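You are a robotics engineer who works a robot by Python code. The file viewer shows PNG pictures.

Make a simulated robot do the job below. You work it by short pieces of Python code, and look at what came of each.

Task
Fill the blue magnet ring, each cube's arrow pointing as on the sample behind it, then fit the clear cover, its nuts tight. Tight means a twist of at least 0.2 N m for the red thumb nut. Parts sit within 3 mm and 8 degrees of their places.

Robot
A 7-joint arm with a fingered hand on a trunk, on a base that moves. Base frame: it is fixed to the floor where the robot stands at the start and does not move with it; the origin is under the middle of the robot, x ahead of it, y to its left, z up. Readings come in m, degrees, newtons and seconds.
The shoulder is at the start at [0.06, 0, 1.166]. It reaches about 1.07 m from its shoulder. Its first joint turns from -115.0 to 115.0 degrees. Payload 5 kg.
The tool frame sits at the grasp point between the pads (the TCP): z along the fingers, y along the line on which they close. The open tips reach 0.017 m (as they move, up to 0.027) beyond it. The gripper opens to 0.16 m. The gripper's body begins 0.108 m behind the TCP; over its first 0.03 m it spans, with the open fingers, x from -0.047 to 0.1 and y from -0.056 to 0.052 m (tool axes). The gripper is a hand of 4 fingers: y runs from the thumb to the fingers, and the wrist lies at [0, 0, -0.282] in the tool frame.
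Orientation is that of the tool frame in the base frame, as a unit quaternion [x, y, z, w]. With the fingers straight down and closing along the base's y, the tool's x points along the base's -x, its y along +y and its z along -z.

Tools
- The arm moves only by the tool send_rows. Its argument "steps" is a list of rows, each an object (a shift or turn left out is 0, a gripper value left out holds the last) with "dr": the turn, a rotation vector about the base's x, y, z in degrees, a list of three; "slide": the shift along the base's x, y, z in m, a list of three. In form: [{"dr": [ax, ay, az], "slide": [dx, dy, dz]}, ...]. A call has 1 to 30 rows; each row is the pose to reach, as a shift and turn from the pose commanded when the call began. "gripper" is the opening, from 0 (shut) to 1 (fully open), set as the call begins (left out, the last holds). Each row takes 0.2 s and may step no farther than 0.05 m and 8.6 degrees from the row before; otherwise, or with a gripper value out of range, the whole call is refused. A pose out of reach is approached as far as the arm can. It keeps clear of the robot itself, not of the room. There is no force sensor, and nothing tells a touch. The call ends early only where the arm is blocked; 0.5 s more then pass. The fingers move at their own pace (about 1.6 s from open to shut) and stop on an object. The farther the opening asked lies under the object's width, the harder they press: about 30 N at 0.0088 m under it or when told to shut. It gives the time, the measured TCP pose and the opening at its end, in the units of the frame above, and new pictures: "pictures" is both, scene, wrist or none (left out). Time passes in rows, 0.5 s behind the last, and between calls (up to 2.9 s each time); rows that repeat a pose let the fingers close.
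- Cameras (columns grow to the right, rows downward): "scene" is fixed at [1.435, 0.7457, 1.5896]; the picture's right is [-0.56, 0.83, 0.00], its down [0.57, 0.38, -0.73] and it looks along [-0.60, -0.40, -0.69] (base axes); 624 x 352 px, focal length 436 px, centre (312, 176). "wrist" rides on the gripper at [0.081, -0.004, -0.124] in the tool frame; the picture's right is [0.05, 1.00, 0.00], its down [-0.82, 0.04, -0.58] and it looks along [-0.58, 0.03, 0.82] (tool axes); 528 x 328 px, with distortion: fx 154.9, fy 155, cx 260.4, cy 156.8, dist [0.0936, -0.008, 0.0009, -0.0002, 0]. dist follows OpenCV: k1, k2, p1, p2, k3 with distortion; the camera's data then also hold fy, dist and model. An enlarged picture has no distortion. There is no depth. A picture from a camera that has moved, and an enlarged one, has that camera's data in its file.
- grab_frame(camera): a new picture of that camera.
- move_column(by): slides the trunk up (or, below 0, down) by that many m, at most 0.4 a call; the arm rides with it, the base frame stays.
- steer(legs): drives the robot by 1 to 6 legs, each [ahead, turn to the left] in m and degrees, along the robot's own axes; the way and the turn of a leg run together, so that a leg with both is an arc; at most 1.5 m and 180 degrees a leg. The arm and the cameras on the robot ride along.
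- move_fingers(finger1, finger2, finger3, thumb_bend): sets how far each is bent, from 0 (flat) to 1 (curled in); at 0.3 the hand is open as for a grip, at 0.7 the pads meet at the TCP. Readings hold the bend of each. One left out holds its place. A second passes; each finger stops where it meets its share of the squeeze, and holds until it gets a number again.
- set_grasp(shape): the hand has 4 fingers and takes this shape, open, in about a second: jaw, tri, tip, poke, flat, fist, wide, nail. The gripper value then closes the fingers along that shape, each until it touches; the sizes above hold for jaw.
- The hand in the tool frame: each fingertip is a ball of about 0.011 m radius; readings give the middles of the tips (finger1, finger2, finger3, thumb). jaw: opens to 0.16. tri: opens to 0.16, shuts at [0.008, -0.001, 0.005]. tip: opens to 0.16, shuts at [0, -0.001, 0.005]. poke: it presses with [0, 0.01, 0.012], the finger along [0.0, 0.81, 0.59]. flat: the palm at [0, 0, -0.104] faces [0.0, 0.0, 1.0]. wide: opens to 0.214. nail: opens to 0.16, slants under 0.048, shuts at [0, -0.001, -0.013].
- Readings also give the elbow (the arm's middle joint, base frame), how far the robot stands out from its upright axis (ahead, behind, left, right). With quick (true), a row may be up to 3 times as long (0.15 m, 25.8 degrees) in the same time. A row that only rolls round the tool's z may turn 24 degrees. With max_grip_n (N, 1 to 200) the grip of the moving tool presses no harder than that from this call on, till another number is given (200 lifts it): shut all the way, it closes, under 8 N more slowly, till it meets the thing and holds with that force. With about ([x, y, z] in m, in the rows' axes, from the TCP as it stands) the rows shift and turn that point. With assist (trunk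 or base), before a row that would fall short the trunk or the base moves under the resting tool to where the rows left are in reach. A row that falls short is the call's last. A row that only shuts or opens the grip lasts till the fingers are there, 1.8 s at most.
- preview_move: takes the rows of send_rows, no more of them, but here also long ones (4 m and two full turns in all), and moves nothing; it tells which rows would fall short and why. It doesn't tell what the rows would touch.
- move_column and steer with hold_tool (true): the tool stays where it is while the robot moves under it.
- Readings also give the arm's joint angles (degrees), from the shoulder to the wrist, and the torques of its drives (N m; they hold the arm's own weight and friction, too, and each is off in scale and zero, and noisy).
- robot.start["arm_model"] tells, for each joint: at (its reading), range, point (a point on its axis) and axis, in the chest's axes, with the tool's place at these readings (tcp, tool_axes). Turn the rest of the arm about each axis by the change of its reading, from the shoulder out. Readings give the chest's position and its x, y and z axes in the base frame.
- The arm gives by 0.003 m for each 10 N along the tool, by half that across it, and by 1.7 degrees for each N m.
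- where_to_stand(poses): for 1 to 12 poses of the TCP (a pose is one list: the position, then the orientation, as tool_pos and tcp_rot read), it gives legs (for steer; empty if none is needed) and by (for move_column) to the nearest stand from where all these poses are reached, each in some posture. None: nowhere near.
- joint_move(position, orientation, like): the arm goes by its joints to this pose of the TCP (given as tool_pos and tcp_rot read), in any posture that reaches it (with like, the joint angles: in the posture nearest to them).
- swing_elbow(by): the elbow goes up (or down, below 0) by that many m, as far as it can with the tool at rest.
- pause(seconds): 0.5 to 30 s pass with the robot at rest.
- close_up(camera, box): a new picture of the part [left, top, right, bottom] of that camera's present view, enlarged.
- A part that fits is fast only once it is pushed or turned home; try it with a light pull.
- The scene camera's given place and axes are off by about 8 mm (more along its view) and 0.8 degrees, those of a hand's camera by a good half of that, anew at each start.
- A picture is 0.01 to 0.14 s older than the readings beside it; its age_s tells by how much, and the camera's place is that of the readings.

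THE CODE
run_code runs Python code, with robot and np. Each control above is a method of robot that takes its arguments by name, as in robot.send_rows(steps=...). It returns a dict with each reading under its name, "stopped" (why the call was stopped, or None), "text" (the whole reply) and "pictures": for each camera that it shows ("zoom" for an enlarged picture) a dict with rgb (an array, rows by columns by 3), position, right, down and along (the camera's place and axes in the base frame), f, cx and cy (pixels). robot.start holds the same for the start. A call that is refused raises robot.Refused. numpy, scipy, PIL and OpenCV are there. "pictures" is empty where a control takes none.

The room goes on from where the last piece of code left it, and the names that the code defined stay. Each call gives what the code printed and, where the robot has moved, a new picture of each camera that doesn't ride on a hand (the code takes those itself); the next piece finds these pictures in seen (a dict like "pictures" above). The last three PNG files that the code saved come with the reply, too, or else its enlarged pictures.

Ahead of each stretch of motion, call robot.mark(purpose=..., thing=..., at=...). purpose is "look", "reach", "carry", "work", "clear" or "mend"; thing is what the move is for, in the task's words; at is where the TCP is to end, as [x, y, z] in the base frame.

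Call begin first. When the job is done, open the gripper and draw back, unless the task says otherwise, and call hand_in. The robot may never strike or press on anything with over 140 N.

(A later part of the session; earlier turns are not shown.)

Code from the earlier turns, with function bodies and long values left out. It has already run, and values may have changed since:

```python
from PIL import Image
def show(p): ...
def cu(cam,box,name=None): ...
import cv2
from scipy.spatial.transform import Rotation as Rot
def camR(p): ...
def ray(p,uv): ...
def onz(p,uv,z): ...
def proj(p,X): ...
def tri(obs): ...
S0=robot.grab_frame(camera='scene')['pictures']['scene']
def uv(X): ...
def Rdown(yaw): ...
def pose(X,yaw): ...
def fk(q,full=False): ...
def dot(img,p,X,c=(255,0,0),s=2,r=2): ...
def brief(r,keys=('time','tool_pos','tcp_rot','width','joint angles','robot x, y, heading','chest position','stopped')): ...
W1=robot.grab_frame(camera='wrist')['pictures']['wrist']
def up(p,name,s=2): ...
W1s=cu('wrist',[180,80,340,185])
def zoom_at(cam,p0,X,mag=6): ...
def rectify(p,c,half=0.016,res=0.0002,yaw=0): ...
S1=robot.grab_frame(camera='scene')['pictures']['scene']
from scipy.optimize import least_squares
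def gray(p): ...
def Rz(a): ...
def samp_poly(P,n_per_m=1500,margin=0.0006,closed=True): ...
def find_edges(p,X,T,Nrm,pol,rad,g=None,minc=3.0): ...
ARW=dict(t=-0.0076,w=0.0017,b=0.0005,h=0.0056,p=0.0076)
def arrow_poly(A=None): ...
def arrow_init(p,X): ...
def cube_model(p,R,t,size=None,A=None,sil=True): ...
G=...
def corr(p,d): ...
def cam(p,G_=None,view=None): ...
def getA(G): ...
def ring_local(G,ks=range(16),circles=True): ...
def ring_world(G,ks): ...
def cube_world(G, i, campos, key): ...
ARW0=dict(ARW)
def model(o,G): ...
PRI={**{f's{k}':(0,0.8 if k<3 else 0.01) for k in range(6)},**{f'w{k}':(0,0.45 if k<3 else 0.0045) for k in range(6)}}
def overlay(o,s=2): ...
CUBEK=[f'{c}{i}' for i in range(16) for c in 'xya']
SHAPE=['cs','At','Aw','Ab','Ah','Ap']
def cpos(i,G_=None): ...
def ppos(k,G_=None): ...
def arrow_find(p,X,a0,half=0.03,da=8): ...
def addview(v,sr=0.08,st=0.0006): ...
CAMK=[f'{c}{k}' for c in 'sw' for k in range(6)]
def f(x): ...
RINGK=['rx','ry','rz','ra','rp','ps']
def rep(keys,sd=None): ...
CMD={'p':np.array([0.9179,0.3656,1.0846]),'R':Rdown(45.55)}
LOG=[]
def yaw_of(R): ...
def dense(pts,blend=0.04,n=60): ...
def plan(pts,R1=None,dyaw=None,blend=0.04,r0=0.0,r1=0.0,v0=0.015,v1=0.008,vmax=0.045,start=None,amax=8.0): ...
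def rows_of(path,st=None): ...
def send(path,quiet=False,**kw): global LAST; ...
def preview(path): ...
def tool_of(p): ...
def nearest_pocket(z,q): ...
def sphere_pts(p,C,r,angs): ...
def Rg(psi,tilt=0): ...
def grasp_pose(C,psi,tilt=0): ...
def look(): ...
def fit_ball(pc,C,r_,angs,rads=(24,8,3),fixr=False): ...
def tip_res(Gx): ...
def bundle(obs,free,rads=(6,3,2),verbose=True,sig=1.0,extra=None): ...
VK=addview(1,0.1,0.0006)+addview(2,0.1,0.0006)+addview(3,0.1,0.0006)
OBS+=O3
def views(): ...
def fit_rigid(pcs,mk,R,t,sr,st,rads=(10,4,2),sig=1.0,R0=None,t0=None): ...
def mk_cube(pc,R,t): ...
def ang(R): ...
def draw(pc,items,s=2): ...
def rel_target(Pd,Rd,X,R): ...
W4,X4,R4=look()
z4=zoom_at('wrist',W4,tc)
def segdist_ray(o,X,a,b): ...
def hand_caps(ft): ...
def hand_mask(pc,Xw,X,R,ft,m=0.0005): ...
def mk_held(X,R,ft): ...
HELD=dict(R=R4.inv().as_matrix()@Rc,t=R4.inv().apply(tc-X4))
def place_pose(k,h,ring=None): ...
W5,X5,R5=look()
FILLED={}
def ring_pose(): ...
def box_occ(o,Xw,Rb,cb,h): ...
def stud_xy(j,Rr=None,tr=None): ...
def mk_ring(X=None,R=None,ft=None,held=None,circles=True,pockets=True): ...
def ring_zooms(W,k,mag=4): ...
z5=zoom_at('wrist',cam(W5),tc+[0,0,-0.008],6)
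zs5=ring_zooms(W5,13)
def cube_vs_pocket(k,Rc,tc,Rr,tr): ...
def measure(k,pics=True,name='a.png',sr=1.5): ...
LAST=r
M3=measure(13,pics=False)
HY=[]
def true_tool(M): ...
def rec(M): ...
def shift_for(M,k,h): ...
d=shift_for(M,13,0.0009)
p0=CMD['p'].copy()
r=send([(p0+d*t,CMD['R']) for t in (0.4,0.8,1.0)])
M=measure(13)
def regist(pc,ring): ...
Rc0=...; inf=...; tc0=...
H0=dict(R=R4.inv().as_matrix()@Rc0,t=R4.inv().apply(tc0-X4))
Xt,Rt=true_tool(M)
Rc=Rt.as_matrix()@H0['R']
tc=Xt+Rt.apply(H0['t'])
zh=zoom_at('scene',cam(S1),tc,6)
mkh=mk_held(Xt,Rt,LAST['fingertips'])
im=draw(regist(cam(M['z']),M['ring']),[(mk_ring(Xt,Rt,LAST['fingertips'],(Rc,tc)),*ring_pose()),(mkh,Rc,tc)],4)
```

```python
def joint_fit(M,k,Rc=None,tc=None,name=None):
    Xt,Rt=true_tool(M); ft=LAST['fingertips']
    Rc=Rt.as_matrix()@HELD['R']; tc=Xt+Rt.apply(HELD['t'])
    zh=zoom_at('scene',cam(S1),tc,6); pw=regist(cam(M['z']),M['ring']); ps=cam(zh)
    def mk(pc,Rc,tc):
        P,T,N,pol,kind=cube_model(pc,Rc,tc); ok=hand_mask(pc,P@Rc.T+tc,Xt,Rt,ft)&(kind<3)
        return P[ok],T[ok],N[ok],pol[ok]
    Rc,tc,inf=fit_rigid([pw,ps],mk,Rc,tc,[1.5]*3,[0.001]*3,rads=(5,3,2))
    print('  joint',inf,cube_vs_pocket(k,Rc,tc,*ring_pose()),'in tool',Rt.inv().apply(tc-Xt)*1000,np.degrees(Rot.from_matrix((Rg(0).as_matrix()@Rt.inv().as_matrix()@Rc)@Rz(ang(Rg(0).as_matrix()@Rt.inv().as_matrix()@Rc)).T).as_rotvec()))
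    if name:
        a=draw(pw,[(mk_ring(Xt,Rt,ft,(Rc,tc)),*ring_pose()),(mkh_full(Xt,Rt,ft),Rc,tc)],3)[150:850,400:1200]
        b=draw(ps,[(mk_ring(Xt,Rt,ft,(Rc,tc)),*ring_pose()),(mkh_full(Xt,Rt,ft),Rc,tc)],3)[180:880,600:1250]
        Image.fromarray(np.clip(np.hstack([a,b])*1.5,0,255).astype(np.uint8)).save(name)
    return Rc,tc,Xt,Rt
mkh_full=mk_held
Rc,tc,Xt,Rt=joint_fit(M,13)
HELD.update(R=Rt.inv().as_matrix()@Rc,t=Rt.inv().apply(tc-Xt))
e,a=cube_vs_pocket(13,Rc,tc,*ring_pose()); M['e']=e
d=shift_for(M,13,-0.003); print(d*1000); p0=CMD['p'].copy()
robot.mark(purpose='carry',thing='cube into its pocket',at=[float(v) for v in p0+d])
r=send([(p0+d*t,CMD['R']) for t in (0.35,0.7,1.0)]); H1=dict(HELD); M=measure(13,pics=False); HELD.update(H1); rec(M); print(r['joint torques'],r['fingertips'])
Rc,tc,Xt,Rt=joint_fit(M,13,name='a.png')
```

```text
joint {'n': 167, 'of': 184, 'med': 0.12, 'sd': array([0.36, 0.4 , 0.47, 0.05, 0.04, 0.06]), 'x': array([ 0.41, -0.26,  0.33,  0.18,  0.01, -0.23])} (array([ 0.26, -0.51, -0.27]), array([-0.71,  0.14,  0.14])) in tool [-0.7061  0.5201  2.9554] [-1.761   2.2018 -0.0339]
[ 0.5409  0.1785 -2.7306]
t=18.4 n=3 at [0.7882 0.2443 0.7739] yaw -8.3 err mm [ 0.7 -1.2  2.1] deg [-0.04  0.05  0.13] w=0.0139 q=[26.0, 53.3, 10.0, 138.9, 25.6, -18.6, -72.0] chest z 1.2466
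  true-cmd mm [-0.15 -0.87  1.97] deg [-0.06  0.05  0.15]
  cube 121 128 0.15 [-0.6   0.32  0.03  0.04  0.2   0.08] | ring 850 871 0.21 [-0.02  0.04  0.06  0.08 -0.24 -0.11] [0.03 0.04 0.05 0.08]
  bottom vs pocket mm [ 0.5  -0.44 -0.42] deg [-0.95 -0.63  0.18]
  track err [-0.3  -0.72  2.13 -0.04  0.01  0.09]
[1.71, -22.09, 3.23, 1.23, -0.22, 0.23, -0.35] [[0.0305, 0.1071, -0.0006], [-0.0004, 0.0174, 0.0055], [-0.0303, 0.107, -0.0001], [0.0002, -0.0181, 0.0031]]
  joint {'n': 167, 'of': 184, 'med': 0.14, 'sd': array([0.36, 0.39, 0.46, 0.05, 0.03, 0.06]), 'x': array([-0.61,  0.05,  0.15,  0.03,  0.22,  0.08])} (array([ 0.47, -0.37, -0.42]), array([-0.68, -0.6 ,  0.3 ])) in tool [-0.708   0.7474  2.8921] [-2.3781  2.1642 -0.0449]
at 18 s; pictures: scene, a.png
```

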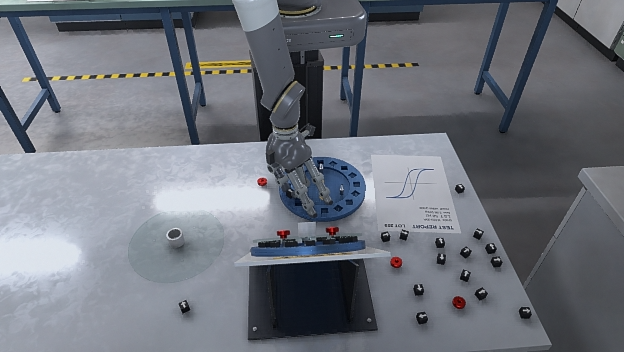

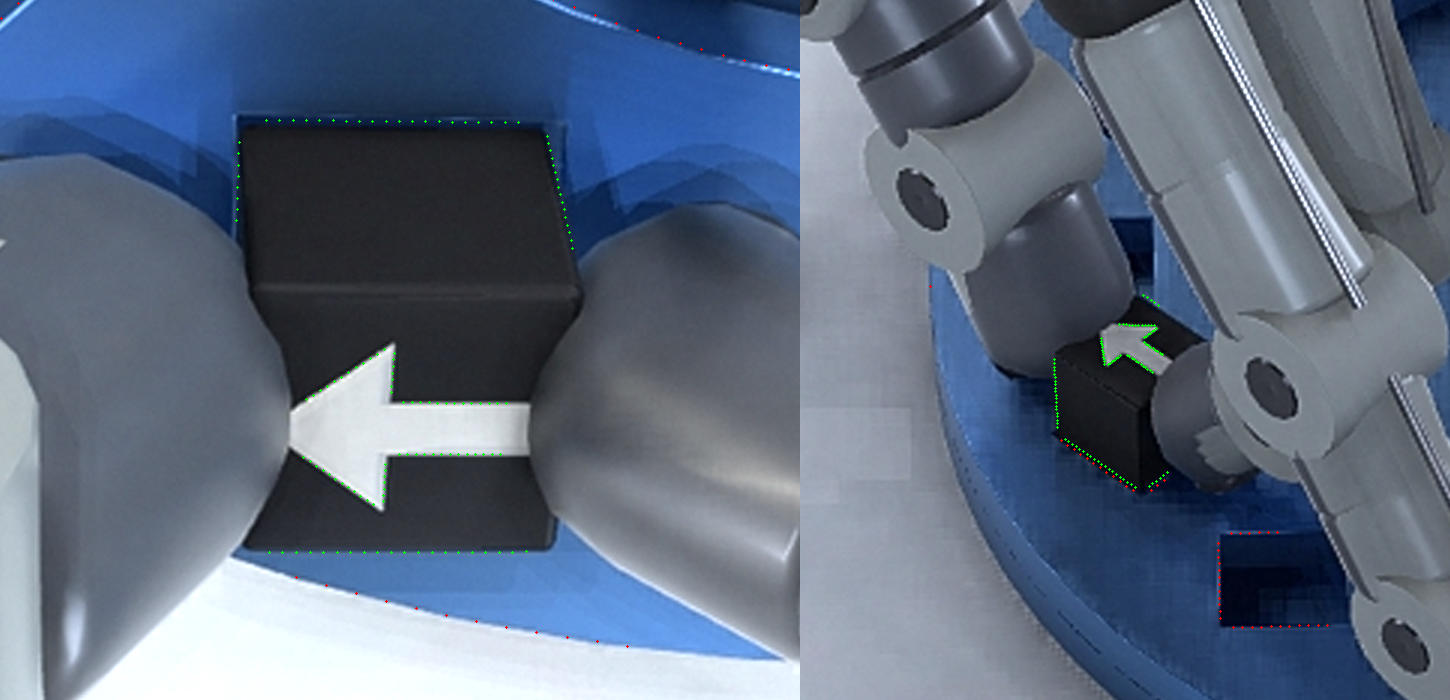

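```python
Rp=Rz(G['ra']+45*13); d=Rp@np.array([-0.0006,0.0008,0.0]); p0=CMD['p'].copy()
r=send([(p0+d*t,CMD['R']) for t in (0.5,1.0)]); H1=dict(HELD); M=measure(13,pics=False); HELD.update(H1); rec(M); print(r['joint torques'],r['fingertips'])
Rc,tc,Xt,Rt=joint_fit(M,13,name='a.png')
```

```text
t=19.2 n=2 at [0.7891 0.2448 0.7739] yaw -8.3 err mm [ 0.2 -1.5  2. ] deg [-0.25  0.18  0.01] w=0.0139 q=[25.7, 53.3, 9.8, 138.6, 25.6, -18.0, -72.1] chest z 1.2465
  true-cmd mm [-1.56 -0.46  1.51] deg [-0.17  0.16  0.03]
  cube 126 132 0.18 [-1.04  1.26 -0.29 -0.58  0.17  0.88] | ring 857 877 0.22 [-0.   -0.    0.01 -0.78  0.51 -0.52] [0.03 0.04 0.05 0.08]
  bottom vs pocket mm [ 0.59 -1.    0.28] deg [-1.93 -1.35 -0.22]
  track err [-0.79 -0.99  2.02 -0.17  0.16  0.01]
[2.15, -23.65, 3.44, -0.06, -0.39, -0.38, -0.35] [[0.0305, 0.1071, -0.0006], [-0.0004, 0.0174, 0.0055], [-0.0303, 0.107, -0.0001], [0.0002, -0.0181, 0.0031]]
  joint {'n': 166, 'of': 183, 'med': 0.13, 'sd': array([0.36, 0.39, 0.46, 0.05, 0.03, 0.06]), 'x': array([-0.58,  0.29,  0.05,  0.04,  0.19,  0.06])} (array([ 0.29, -0.13, -0.54]), array([-1.05, -0.75,  0.13])) in tool [-0.7184  0.7224  2.9036] [-2.3833  2.4038 -0.05  ]
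at 19 s; pictures: scene, a.png
```

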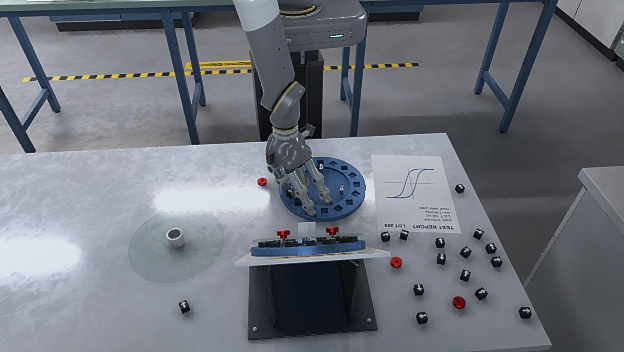

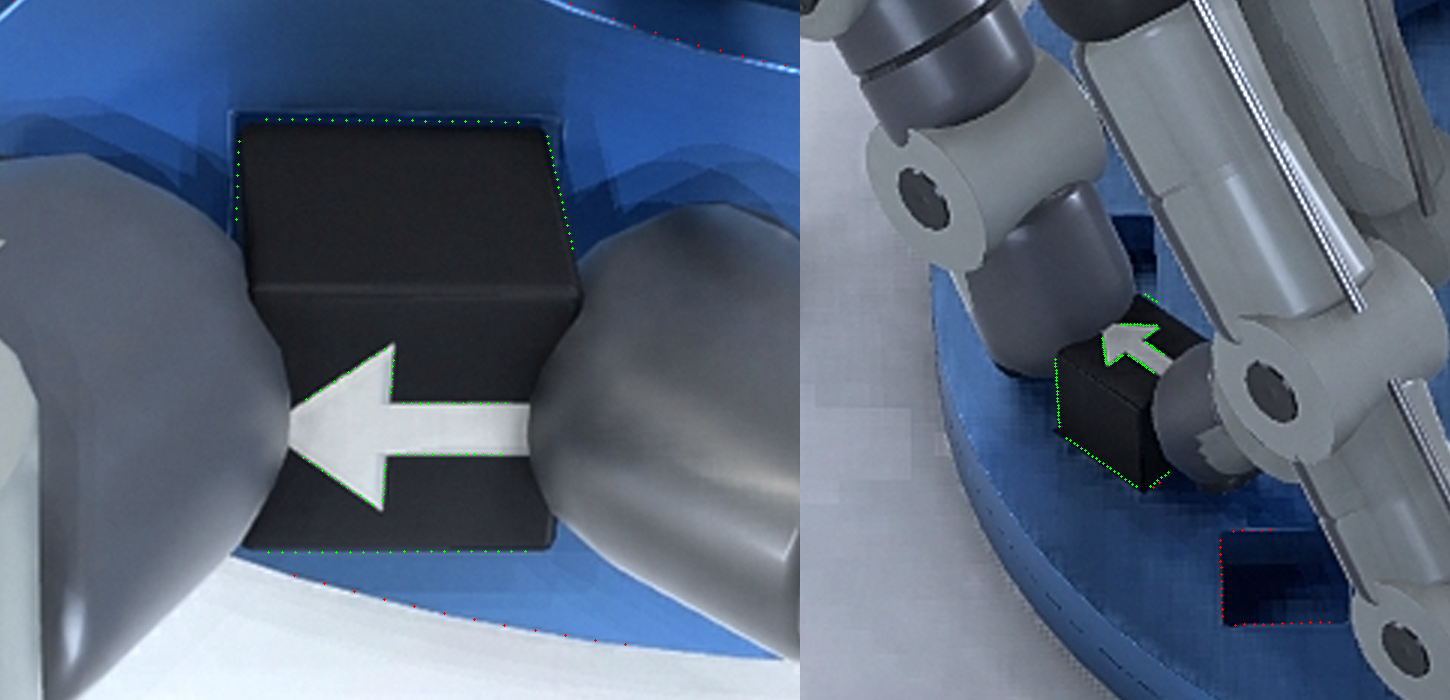

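```python
zh=zoom_at('scene',cam(S1),tc,6); ps=cam(zh); pw=regist(cam(M['z']),M['ring'])
def crop(p,box,s,gain=1.6):
    l,t,r_,b=box; im=cv2.resize(p['rgb'][t:b,l:r_],None,fx=s,fy=s,interpolation=cv2.INTER_CUBIC); return np.clip(im*gain,0,255).astype(np.uint8)
Image.fromarray(crop(zh,(250,150,380,240),9,2.2)).save('a.png')
Image.fromarray(crop(M['z'],(80,80,450,200),3,1.6)).save('b.png')
ft=np.array(LAST['fingertips'])
for j in (1,3): print(j,Xt+Rt.apply(ft[j]),proj(ps,Xt+Rt.apply(ft[j])),proj(pw,Xt+Rt.apply(ft[j])))
print(G['rz'])
```

```text
1 [0.7914 0.2612 0.7715] [339.8343 196.3529] [369.5824 186.1582]
3 [0.7856 0.2261 0.7716] [283.1828 156.9131] [152.8152 182.0828]
0.7561042896414595
at 19 s; pictures: a.png, b.png
```

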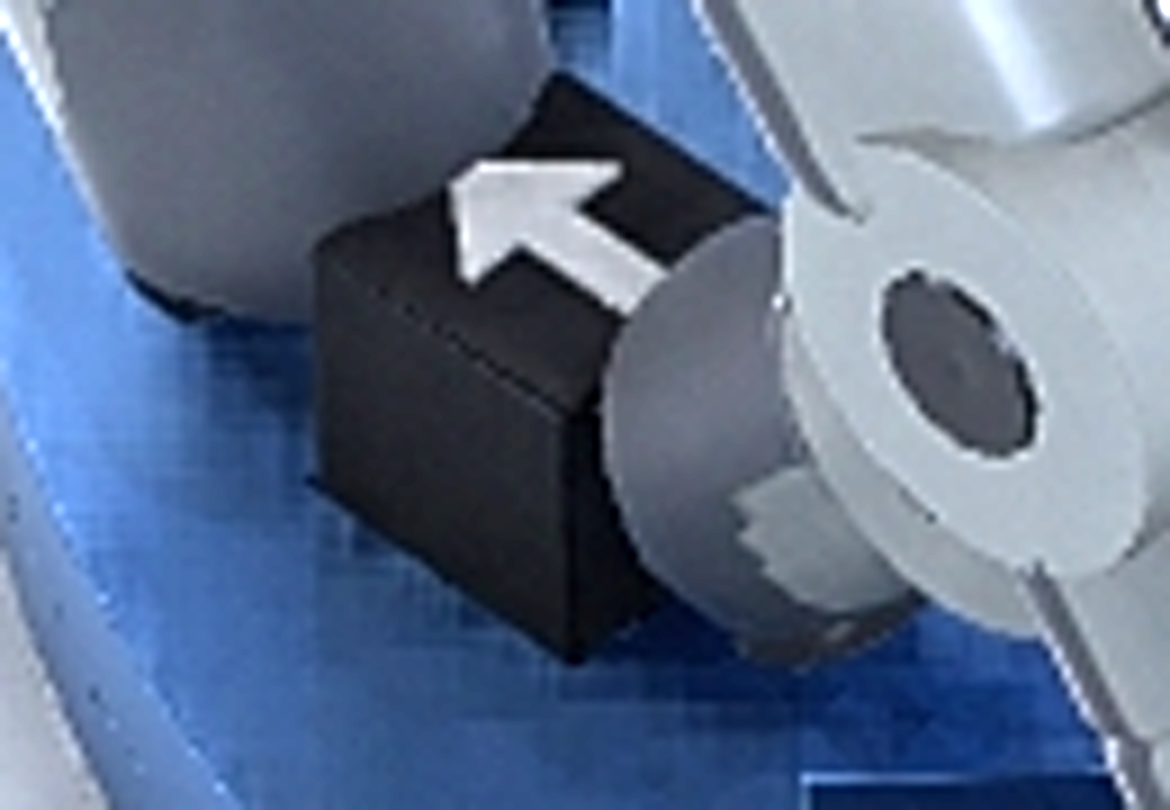

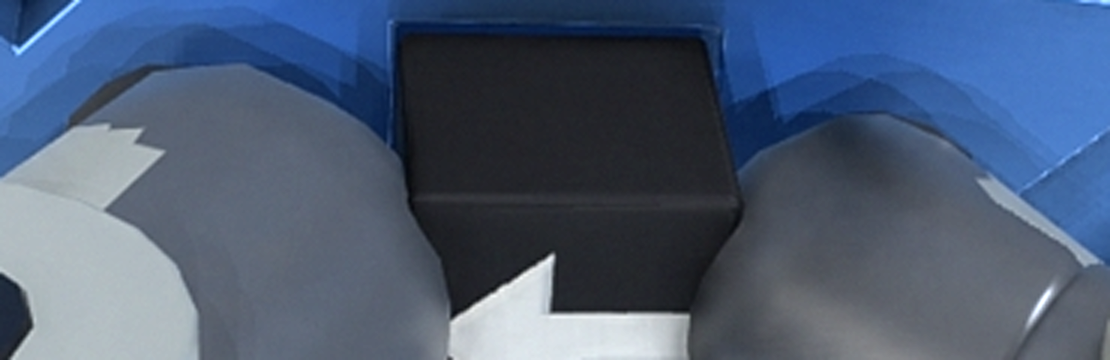

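```python
def on_toolplane(pc,q,x):
    d=Rt.inv().apply(ray(pc,q)[0]); o=Rt.inv().apply(pc['position']-Xt); P=o+d*(x-o[0])/d[0]; return np.round(P*1000,1),round((Xt+Rt.apply(P))[2]*1000-G['rz']*1000,1)
for nm,q in [('f',(750,655)),('f',(800,672)),('f',(860,645)),('t',(190,322)),('t',(140,290))]:
    q=(np.array(q)+.5)/9-.5+[250,150]; print(nm,[on_toolplane(ps,q,x) for x in (0,-0.003,-0.006)])
for nm,q in [('t',(150,65)),('t',(100,85)),('t',(70,120)),('f',(900,115)),('f',(935,127))]:
    q=(np.array(q)+.5)/3-.5+[80,80]; print(nm,[on_toolplane(pw,q,x) for x in (0,0.003,0.006)])
```

```text
f [(array([ 0. , 11.4, 25. ]), np.float64(-4.5)), (array([-3. , 14.5, 21. ]), np.float64(-0.2)), (array([-6. , 17.7, 16.9]), np.float64(4.1))]
f [(array([ 0. , 14.9, 24. ]), np.float64(-3.3)), (array([-3., 18., 20.]), np.float64(1.0)), (array([-6. , 21.2, 16. ]), np.float64(5.3))]
f [(array([ 0. , 19.3, 19.6]), np.float64(1.5)), (array([-3. , 22.4, 15.6]), np.float64(5.7)), (array([-6. , 25.6, 11.5]), np.float64(10.0))]
t [(array([  0. , -28. ,  25.8]), np.float64(-7.8)), (array([ -3. , -24.6,  21.8]), np.float64(-3.5)), (array([ -6. , -21.2,  17.8]), np.float64(0.8))]
t [(array([  0. , -31.5,  25.8]), np.float64(-7.9)), (array([ -3. , -28.1,  21.7]), np.float64(-3.6)), (array([ -6. , -24.7,  17.7]), np.float64(0.7))]
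t [(array([  0. , -24.8,  29.1]), np.float64(-10.8)), (array([  3. , -24.1,  23.9]), np.float64(-5.7)), (array([  6. , -23.4,  18.7]), np.float64(-0.5))]
t [(array([  0. , -27.5,  26.4]), np.float64(-8.3)), (array([  3. , -26.7,  21.3]), np.float64(-3.2)), (array([  6. , -26. ,  16.2]), np.float64(1.8))]
t [(array([  0. , -28.7,  22.2]), np.float64(-4.2)), (array([  3. , -27.9,  17.2]), np.float64(0.8)), (array([  6. , -27.1,  12.2]), np.float64(5.7))]
f [(array([ 0. , 21.3, 27.1]), np.float64(-6.0)), (array([ 3. , 20.4, 22. ]), np.float64(-1.0)), (array([ 6. , 19.4, 16.9]), np.float64(4.0))]
f [(array([ 0. , 23.3, 25.9]), np.float64(-4.6)), (array([ 3. , 22.3, 20.8]), np.float64(0.4)), (array([ 6. , 21.3, 15.7]), np.float64(5.3))]
at 19 s; pictures: none, as the robot has not moved
```

```python
p0=CMD['p'].copy(); d0=Rp@np.array([0.0006,-0.0005,0.0])
robot.mark(purpose='clear',thing='cube in its pocket',at=[float(v) for v in p0+[0,0,0.03]])
r=send([(p0+d0+[0,0,z],CMD['R']) for z in (0.001,0.003,0.012,0.03)],gripper=0.18,max_grip_n=200); print(r['fingertips'],r['bend'])
def seated(k,name=None,top=0.0095):
    z=zoom_at('scene',cam(S1),ppos(k),6); ps=cam(z); ft=LAST['fingertips']; X=np.array(LAST['tool_pos']); R=Rot.from_quat(LAST['tcp_rot'])
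    def mk(pc,Rc,tc):
        P,T,N,pol,kind=cube_model(pc,Rc,tc); ok=hand_mask(pc,P@Rc.T+tc,X,R,ft)&(kind<2); return P[ok],T[ok],N[ok],pol[ok]
    return z,mk
W,X,R=look(); z=zoom_at('wrist',cam(W),ppos(13),5); up(z,'a.png')
zh=zoom_at('scene',cam(S1),ppos(13),6); up(zh,'b.png')
```

```text
t=20.5 n=4 at [0.7885 0.2443 0.8039] yaw -8.3 err mm [1.3 0.4 1.4] deg [ 0.18 -0.08  0.13] w=0.0282 q=[25.0, 47.6, 9.5, 141.2, 25.2, -14.8, -72.4] chest z 1.2464
[[0.0301, 0.1191, -0.01], [0.0003, 0.0251, 0.0062], [-0.031, 0.119, -0.0096], [0.0008, -0.0257, 0.0038]] [0.05, 0.63, 0.05, 0.63]
  true-cmd mm [0.26 0.7  0.52] deg [ 0.15 -0.04  0.27]
at 20 s; pictures: scene, a.png, b.png
```

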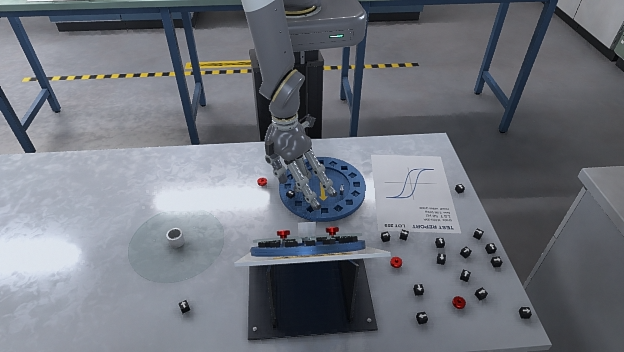

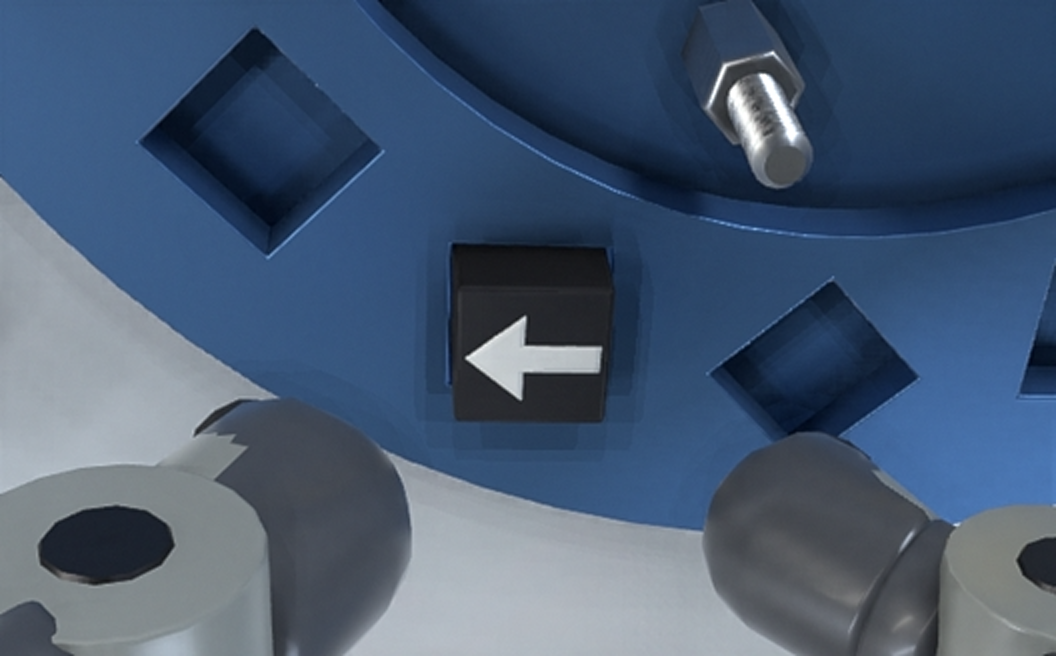

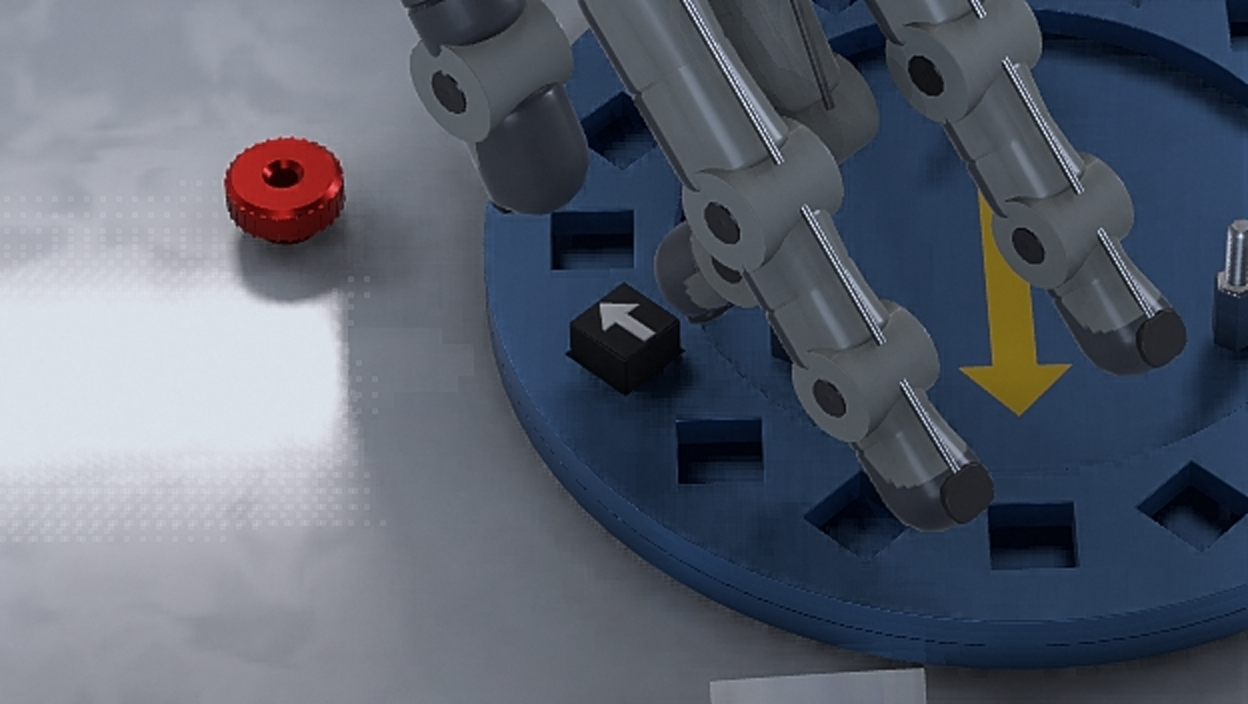

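```python
G.update(cb=0.0004,Az=0.0001); G['cs']=0.0178
_AP,_AT=samp_poly(arrow_poly(ARW0),2000,0.0007); _poly=arrow_poly(ARW0); _AW=np.zeros((len(_AP),7))
for j in range(len(_AP)):
    best=None
    for e_ in range(7):
        a,b=_poly[e_],_poly[(e_+1)%7]; s=np.clip((_AP[j]-a)@(b-a)/((b-a)@(b-a)),0,1); d=np.linalg.norm(a+s*(b-a)-_AP[j])
        if best is None or d<best[0]: best=(d,e_,s)
    _AW[j,best[1]]=1-best[2]; _AW[j,(best[1]+1)%7]=best[2]
FN=[np.eye(3)[i]*s for i in range(3) for s in (1,-1)]
def topo(camloc,h):
    return [(i,j) for i in range(6) for j in range(6) if abs(FN[i]@FN[j])<0.5 and camloc@FN[i]>h and camloc@FN[j]<h]
def cube_model(p,R,t,G_=None,tp=None):
    G_=G_ or G; h=G_['cs']/2; b=G_['cb']
    P=[_AW@arrow_poly(getA(G_))+[0,0,G_['Az']]]; T=[_AT]; N=[np.c_[_AT[:,1],-_AT[:,0],0*_AT[:,0]]]; pol=[-np.ones(len(_AT))]; kind=[np.zeros(len(_AT),int)]
    c=R.T@(np.array(p['position'])-t)+[0,0,h]; s=np.linspace(-0.0072,0.0072,20)
    for i,j in (tp or topo(c,h)):
        tt=np.cross(FN[i],FN[j]); e0=(FN[i]+FN[j])*(h-b); n=np.cross(tt,c-e0); n/=np.linalg.norm(n); n*=np.sign(n@(FN[i]+FN[j]))
        P.append(e0+b*n+s[:,None]*tt+[0,0,-h]); T.append(np.tile(tt,(20,1))); N.append(np.tile(n,(20,1))); pol.append(np.ones(20))
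        kind.append(np.full(20,3 if min(FN[i][2],FN[j][2])<-.5 else (1 if max(FN[i][2],FN[j][2])>.5 else 2)))
    return np.vstack(P),np.vstack(T),np.vstack(N),np.concatenate(pol),np.concatenate(kind)
_cm={}; MASK={}
def cube_world(G,i,p,key):
    R=Rz(G[f'a{i}']); t=np.array([G[f'x{i}'],G[f'y{i}'],G.get(f'z{i}',G['zt']+G['cs'])])
    if key not in _cm: _cm[key]=topo(R.T@(np.array(p['position'])-t)+[0,0,0.009],0.009)
    P,T,N,pol,kind=cube_model(p,R,t,G,_cm[key]); m=kind<(2 if f'z{i}' in G else 4)
    return P[m]@R.T+t,T[m]@R.T,N[m]@R.T,pol[m]
def model(o,G_):
    p,view,kind,id_=o
    out=ring_world(G_,id_) if kind=='ring' else cube_world(G_,id_,cam(p,G_,view),(id(p),id_))
    m=MASK.get((id(p),kind,id_))
    return out if m is None else tuple(a[m] for a in out)
def add_obs(p,view,kind,id_,hand=None,held=None):
    o=(p,view,kind,id_); MASK.pop((id(p),kind,id_),None); Xw=model(o,G)[0]; pc=cam(p,G,view); ok=np.ones(len(Xw),bool); o_=np.array(pc['position'])
    if hand: ok&=hand_mask(pc,Xw,*hand,0.002)
    if held: ok&=~box_occ(o_,Xw,held[0],held[1]-held[0][:,2]*0.009,0.011)
    if kind=='ring':
        for j in range(3): s=stud_xy(j); ok&=segdist_ray(o_,Xw,s+[0,0,-0.008],s+[0,0,0.026])>0.006
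    ok&=(Xw-o_)@pc['along']>0.02
    MASK[(id(p),kind,id_)]=ok; OBS.append(o); return o
def bundle(obs,free,rads=(6,3,2),verbose=True,sig=1.0,extra=None):
    for rad in rads:
        E=[]
        for o in obs:
            gray(o[0]); X,T,N,pol=model(o,G); q,n,ok,b=find_edges(cam(o[0],G,o[1]),X,T,N,pol,rad); E.append((q,n,ok))
        def res_o(Gx,o,e): 
            q,n,ok=e; X=model(o,Gx)[0]
            return ((proj(cam(o[0],Gx,o[1]),X)-q)*n).sum(1)[ok]
        for it in range(3):
            H=np.zeros((len(free),len(free))); gvec=np.zeros(len(free)); rs=[]
            for o,e in zip(obs,E):
                r0=res_o(G,o,e); rs.append(r0)
                if len(r0)==0: continue
                isS=np.linalg.norm(np.array(o[0]['position'])-S0['position'])<0.02
                rel=[j for j,k in enumerate(free) if (k[0]==('s' if isS else 'w') and k[1:].isdigit()) or k.startswith(f'v{o[1]}_') or (o[2]=='ring' and k in RINGK) or (o[2]=='cube' and (k in SHAPE or k in('zt',f'x{o[3]}',f'y{o[3]}',f'z{o[3]}',f'a{o[3]}')))]
                J=np.zeros((len(r0),len(rel)))
                for c,j in enumerate(rel):
                    k=free[j]; Gx=dict(G); Gx[k]+=1e-5; J[:,c]=(res_o(Gx,o,e)-r0)/1e-5
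                w=1/(1+(r0/(0.2*rad+0.1))**2)/sig**2
                H[np.ix_(rel,rel)]+=J.T@(J*w[:,None]); gvec[rel]+=J.T@(w*r0)
            if extra:
                r0=extra(G); J=np.zeros((len(r0),len(free)))
                for j,k in enumerate(free):
                    if k[0] in 'swv': Gx=dict(G); Gx[k]+=1e-5; J[:,j]=(extra(Gx)-r0)/1e-5
                H+=J.T@J; gvec+=J.T@r0
            for j,k in enumerate(free):
                if k in PRI: H[j,j]+=1/PRI[k][1]**2; gvec[j]+=(G[k]-PRI[k][0])/PRI[k][1]**2
                else: H[j,j]+=1e-6
            d=-np.linalg.solve(H,gvec)
            for j,k in enumerate(free): G[k]+=d[j]
        if verbose and rad==rads[-1]: print(rad,[ (len(r),round(float(np.median(np.abs(r))),2)) if len(r) else None for r in rs])
    return dict(zip(free,np.sqrt(np.diag(np.linalg.inv(H)))))
SHAPE=['cs','cb','At','Aw','Ab','Ah','Ap','Az']; PRI['Az']=(0.0001,0.0002)
G.update(x113=ppos(13)[0],y113=ppos(13)[1],z113=G['rz']+0.0085,a113=G['ra']+45*13)
hand=(X,R,LAST['fingertips']); n0=len(OBS); v7=addview(7,0.1,0.0006); v5=addview(5,0.1,0.0006)
z7=zoom_at('wrist',cam(W),ppos(13),6); zs7=ring_zooms(W,13); c113=(Rz(G['a113']),ppos(13)+[0,0,0.0085])
o7=[add_obs(q,7,'ring',(9,10,11,12,14,15,0,1),hand,c113) for q in zs7]; bundle(o7,v7,rads=(8,4),verbose=False)
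o5=[add_obs(q,5,'ring',(9,10,11,12,14,15,0,1),(X5,R5,LOG[4][2]['fingertips'])) for q in zs5]; bundle(o5,v5,rads=(10,4),verbose=False)
o8=[add_obs(z7,7,'cube',113,hand),add_obs(zh,None,'cube',113,hand)]; K113=['x113','y113','z113','a113']; bundle(o8,K113,rads=(8,4,2))
VK=VK+v5+v7
sd=bundle(OBS,RINGK+['zt']+SHAPE+CUBEK+CAMK+VK+K113,rads=(3,2),sig=1.5,extra=tip_res)
rep(RINGK+['zt']+SHAPE+CAMK+K113,sd); views(); print('sticks out',G['z113']-G['rz'], Rz(G['ra']+45*13).T@(np.array([G['x113'],G['y113'],G['rz']])-ppos(13)), G['a113']-G['ra']-45*13)
Image.fromarray(overlay(o8[0])).save('a.png')
```

```text
2 [(127, 0.14), (128, 0.14)]
2 [(668, 0.19), (513, 0.19), (208, 0.1), (208, 0.05), (208, 0.06), (208, 0.09), (208, 0.06), (208, 0.07), (208, 0.1), (208, 0.07), (208, 0.06), (208, 0.1), (208, 0.09), (208, 0.06), (208, 0.08), (208, 0.08), (208, 0.07), (208, 0.09), (208, 0.12), (208, 0.08), (208, 0.08), (208, 0.08), (208, 0.07), (208, 0.07), (208, 0.09), (208, 0.09), (208, 0.1), (192, 0.17), (249, 0.11), (208, 0.06), (208, 0.09), (208, 0.11), (124, 0.16), (199, 0.19), (208, 0.08), (177, 0.17), (131, 0.14), (106, 0.21), (145, 0.13), (74, 0.16), (118, 0.15), (79, 0.09), (98, 0.2), (108, 0.2), (64, 0.2), (105, 0.09), (120, 0.1), (128, 0.05)]
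{'rx': (0.7076, 0.0005), 'ry': (0.29427, 0.00056), 'rz': (0.75575, 0.0006), 'ra': (36.18201, 0.17587), 'rp': (0.09481, 0.00019), 'ps': (0.01886, 4e-05), 'zt': (0.74017, 0.00061), 'cs': (0.01787, 6e-05), 'cb': (0.00079, 9e-05), 'At': (-0.00783, 5e-05), 'Aw': (0.00176, 2e-05), 'Ab': (0.00102, 3e-05), 'Ah': (0.00574, 5e-05), 'Ap': (0.00787, 7e-05), 'Az': (0.0001, 4e-05), 's0': (0.09572, 0.0175), 's1': (0.29027, 0.12781), 's2': (-0.15662, 0.12182), 's3': (-0.00591, 0.00239), 's4': (-0.00542, 0.00061), 's5': (-0.00719, 0.00216), 'w0': (-0.23769, 0.05892), 'w1': (-0.44356, 0.11069), 'w2': (0.00014, 0.14819), 'w3': (-0.00065, 0.0004), 'w4': (-0.00639, 0.00042), 'w5': (-0.00091, 0.00053), 'x113': (0.7884, 0.00045), 'y113': (0.24499, 0.00043), 'z113': (0.76598, 0.00059), 'a113': (621.77003, 0.46419)}
1 [ 0.04 -0.01  0.06 -0.14 -0.58 -0.94]
2 [ 0.04  0.08 -0.09  0.5   0.76  0.03]
3 [ 0.05  0.02 -0.06  0.58 -0.89  0.58]
5 [-0.08 -0.03 -0.02 -0.47  0.28  0.66]
7 [-0.06 -0.03  0.11  0.26  0.29 -0.36]
sticks out 0.010234486103972928 [ 0.     -0.0002  0.    ] 0.5880108266687785
at 20 s; pictures: a.png
```

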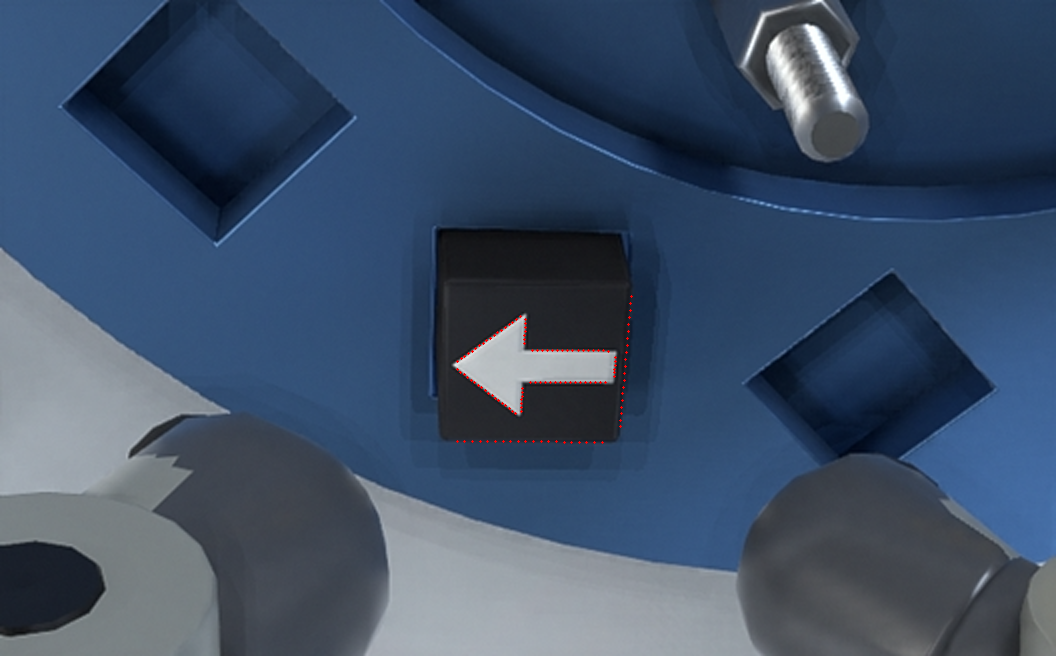

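```python
CS=G['cs']; ARW.update(getA(G)); G['ro']=0.11923*G['rp']/0.09466; G['ri']=0.07565*G['rp']/0.09466; FILLED[13]=0
def intool(Rc,tc,X,R):
    A=Rg(0).as_matrix()@R.inv().as_matrix()@Rc; a=np.round(ang(A)/90)*90
    return np.round(R.inv().apply(tc-X)*1000,2),np.round(np.degrees(Rot.from_matrix(A@Rz(a).T).as_rotvec()),2)
for zz,Xx,Rx,ff in [(z4,X4,R4,LOG[3][2]),(z5,X5,R5,LOG[4][2]),(M3['z'],M3['X'],M3['R'],LOG[5][2]),(M['z'],M['X'],M['R'],LOG[-2][2])]:
    Rc,tc,inf=fit_rigid([cam(zz)],mk_held(Xx,Rx,ff['fingertips']),Rx.as_matrix()@HELD['R'],Xx+Rx.apply(HELD['t']),[3]*3,[0.003]*3,rads=(5,3,2)); print(intool(Rc,tc,Xx,Rx),inf['n'],inf['med'])
# sample pose from its 16 arrows
px=np.array([(545,106),(441,112),(352,157),(291,231),(268,319),(281,408),(326,487),(398,547),(487,580),(579,581),(667,549),(736,486),(773,400),(769,303),(726,213),(645,141)],float)
px=np.c_[527-(px[:,0]-.5)/2,327-(px[:,1]-.5)/2]
obj=np.array([Rz(22.5*k)@[G['rp'],0,0] for k in range(16)]); pc=cam(W1s,G,1)
def fs(x): return (proj(pc,Rot.from_rotvec(x[:3]).apply(obj)+x[3:])-px).ravel()
s=least_squares(fs,np.r_[(Rot.from_euler('z',38,degrees=True)*Rot.from_euler('y',-50,degrees=True)).as_rotvec(),0.98,0.44,0.88]); print(np.abs(s.fun).max())
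SR=Rot.from_rotvec(s.x[:3]).as_matrix(); ST=s.x[3:]; print(ST,uv(ST),SR, np.degrees(np.arcsin(SR[2,0])))
def on_plane(pc,q,n,P0):
    d=ray(pc,q); o=np.array(pc['position']); return (o+d*((P0-o)@n/(d@n))[:,None]).squeeze()
pc=cam(W1,G,1); P0=ST-SR[:,2]*0.026
print((on_plane(pc,np.array([(432,155),(630,190),(622,425),(377,398)])/2,SR[:,2],P0)-ST)@SR)
print('base',onz(pc,np.array([(433,140),(630,177)])/2,0.755), onz(cam(S1),[(249,339),(378,331)],0.745))
nz=[zoom_at('scene',cam(S1),X_,6) for X_ in onz(cam(S1),[(262,182),(396,262),(458.5,302)],0.755)]
Image.fromarray(np.hstack([crop(z,(252,116,372,236),4,1.2) for z in nz])).save('a.png')
zc_=cu('scene',[120,205,232,290]); up(zc_,'b.png')
```

```text
(array([-0.85,  0.53,  3.11]), array([-1.14,  0.47, -0.12])) 125 0.12
(array([-0.88,  0.52,  3.15]), array([-1.1 ,  0.43, -0.19])) 118 0.11
(array([-0.86,  0.53,  3.12]), array([-0.95,  0.44, -0.02])) 108 0.12
(array([0.45, 0.7 , 1.15]), array([-2.25,  2.13, -0.08])) 127 0.19
0.7681431542551991
[0.9622 0.4171 0.8692] [ 1.0137 -0.269   0.8692] [[ 0.5128 -0.62   -0.5938]
 [ 0.4074  0.7846 -0.4674]
 [ 0.7557 -0.0023  0.6549]] 49.08523817995639
[[-0.1273 -0.1309 -0.026 ]
 [-0.1319  0.1355 -0.026 ]
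 [ 0.175   0.137  -0.026 ]
 [ 0.1754 -0.1337 -0.026 ]]
base [[0.9799 0.2654 0.755 ]
 [0.8182 0.4662 0.755 ]] [[1.159  0.4062 0.745 ]
 [0.9971 0.617  0.745 ]]
at 20 s; pictures: a.png, b.png
```

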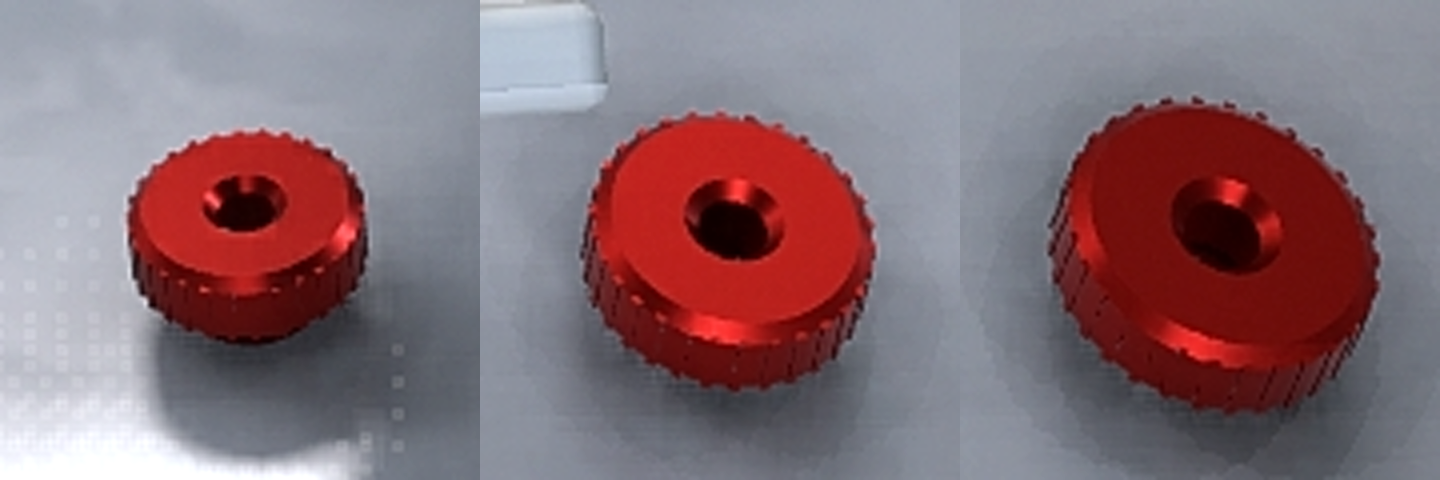

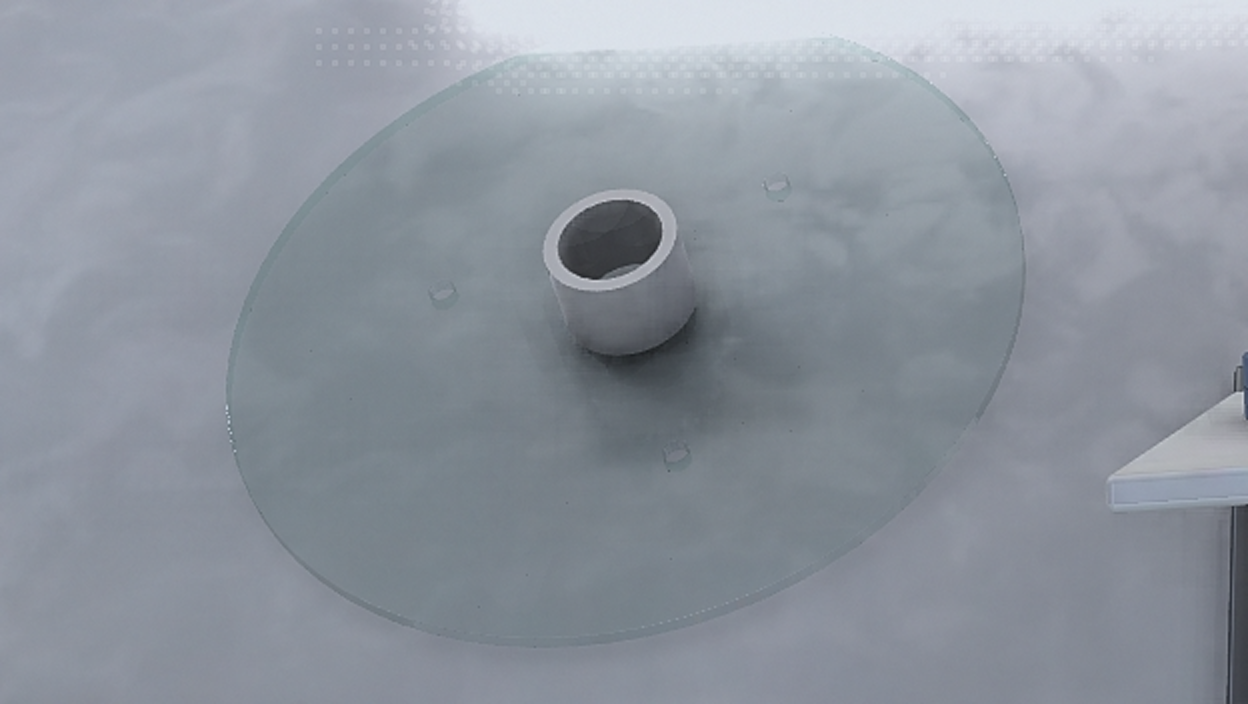

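```python
pc=cam(W5)
for nm,q,x in [('fDIP',(609,313),0.0115),('fPIP',(687,383),0.0125),('tIP',(453,311),0.0135),('tMP',(347,364),0.016),('sDIP',(818,267),0.0415),('sPIP',(838,329),0.0425)]:
    d=R5.inv().apply(ray(pc,(np.array(q)-.5)/2)[0]); o=R5.inv().apply(pc['position']-X5); print(nm,(o+d*(x-o[0])/d[0]).round(4))
NUT=[onz(cam(z),q,G['zt']+0.016) for z,q in zip(nz,[(252+245/4,116+204/4),(252+(734-480)/4,116+220/4),(252+(1226-960)/4,116+224/4)])]; print(NUT)
KNOB=onz(cam(zc_),(611/2,240/2),G['zt']+0.032); print(KNOB, np.linalg.norm(onz(cam(zc_),(543/2,252/2),G['zt']+0.032)-KNOB))
HOLES=onz(cam(zc_),np.array([(442,293),(777,186),(677,456)])/2,G['zt']+0.0015); print(HOLES,HOLES.mean(0),np.linalg.norm(HOLES-HOLES.mean(0),axis=1))
print(LAST['chest position'],LAST['chest axes'])
```

```text
fDIP [ 0.0115  0.0354 -0.012 ]
fPIP [ 0.0125  0.0509 -0.0509]
tIP [ 0.0135 -0.0299 -0.0182]
tMP [ 0.016  -0.0551 -0.0517]
sDIP [ 0.0415  0.0927 -0.0243]
sPIP [ 0.0425  0.0705 -0.0596]
[array([0.7864, 0.1462, 0.7562]), array([0.8246, 0.5749, 0.7562]), array([0.8441, 0.7339, 0.7562])]
[1.0632 0.0979 0.7722] 0.019227240293394596
[[1.0916 0.0474 0.7417]
 [1.0061 0.1005 0.7417]
 [1.0945 0.1485 0.7417]] [1.0641 0.0988 0.7417] [0.0583 0.058  0.0583]
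[0.4855, 0.0333, 1.2464] [[0.7003, 0.7138, -0.0001], [-0.7138, 0.7003, 0.0002], [0.0002, 0.0, 1.0]]
at 20 s; pictures: none, as the robot has not moved
```

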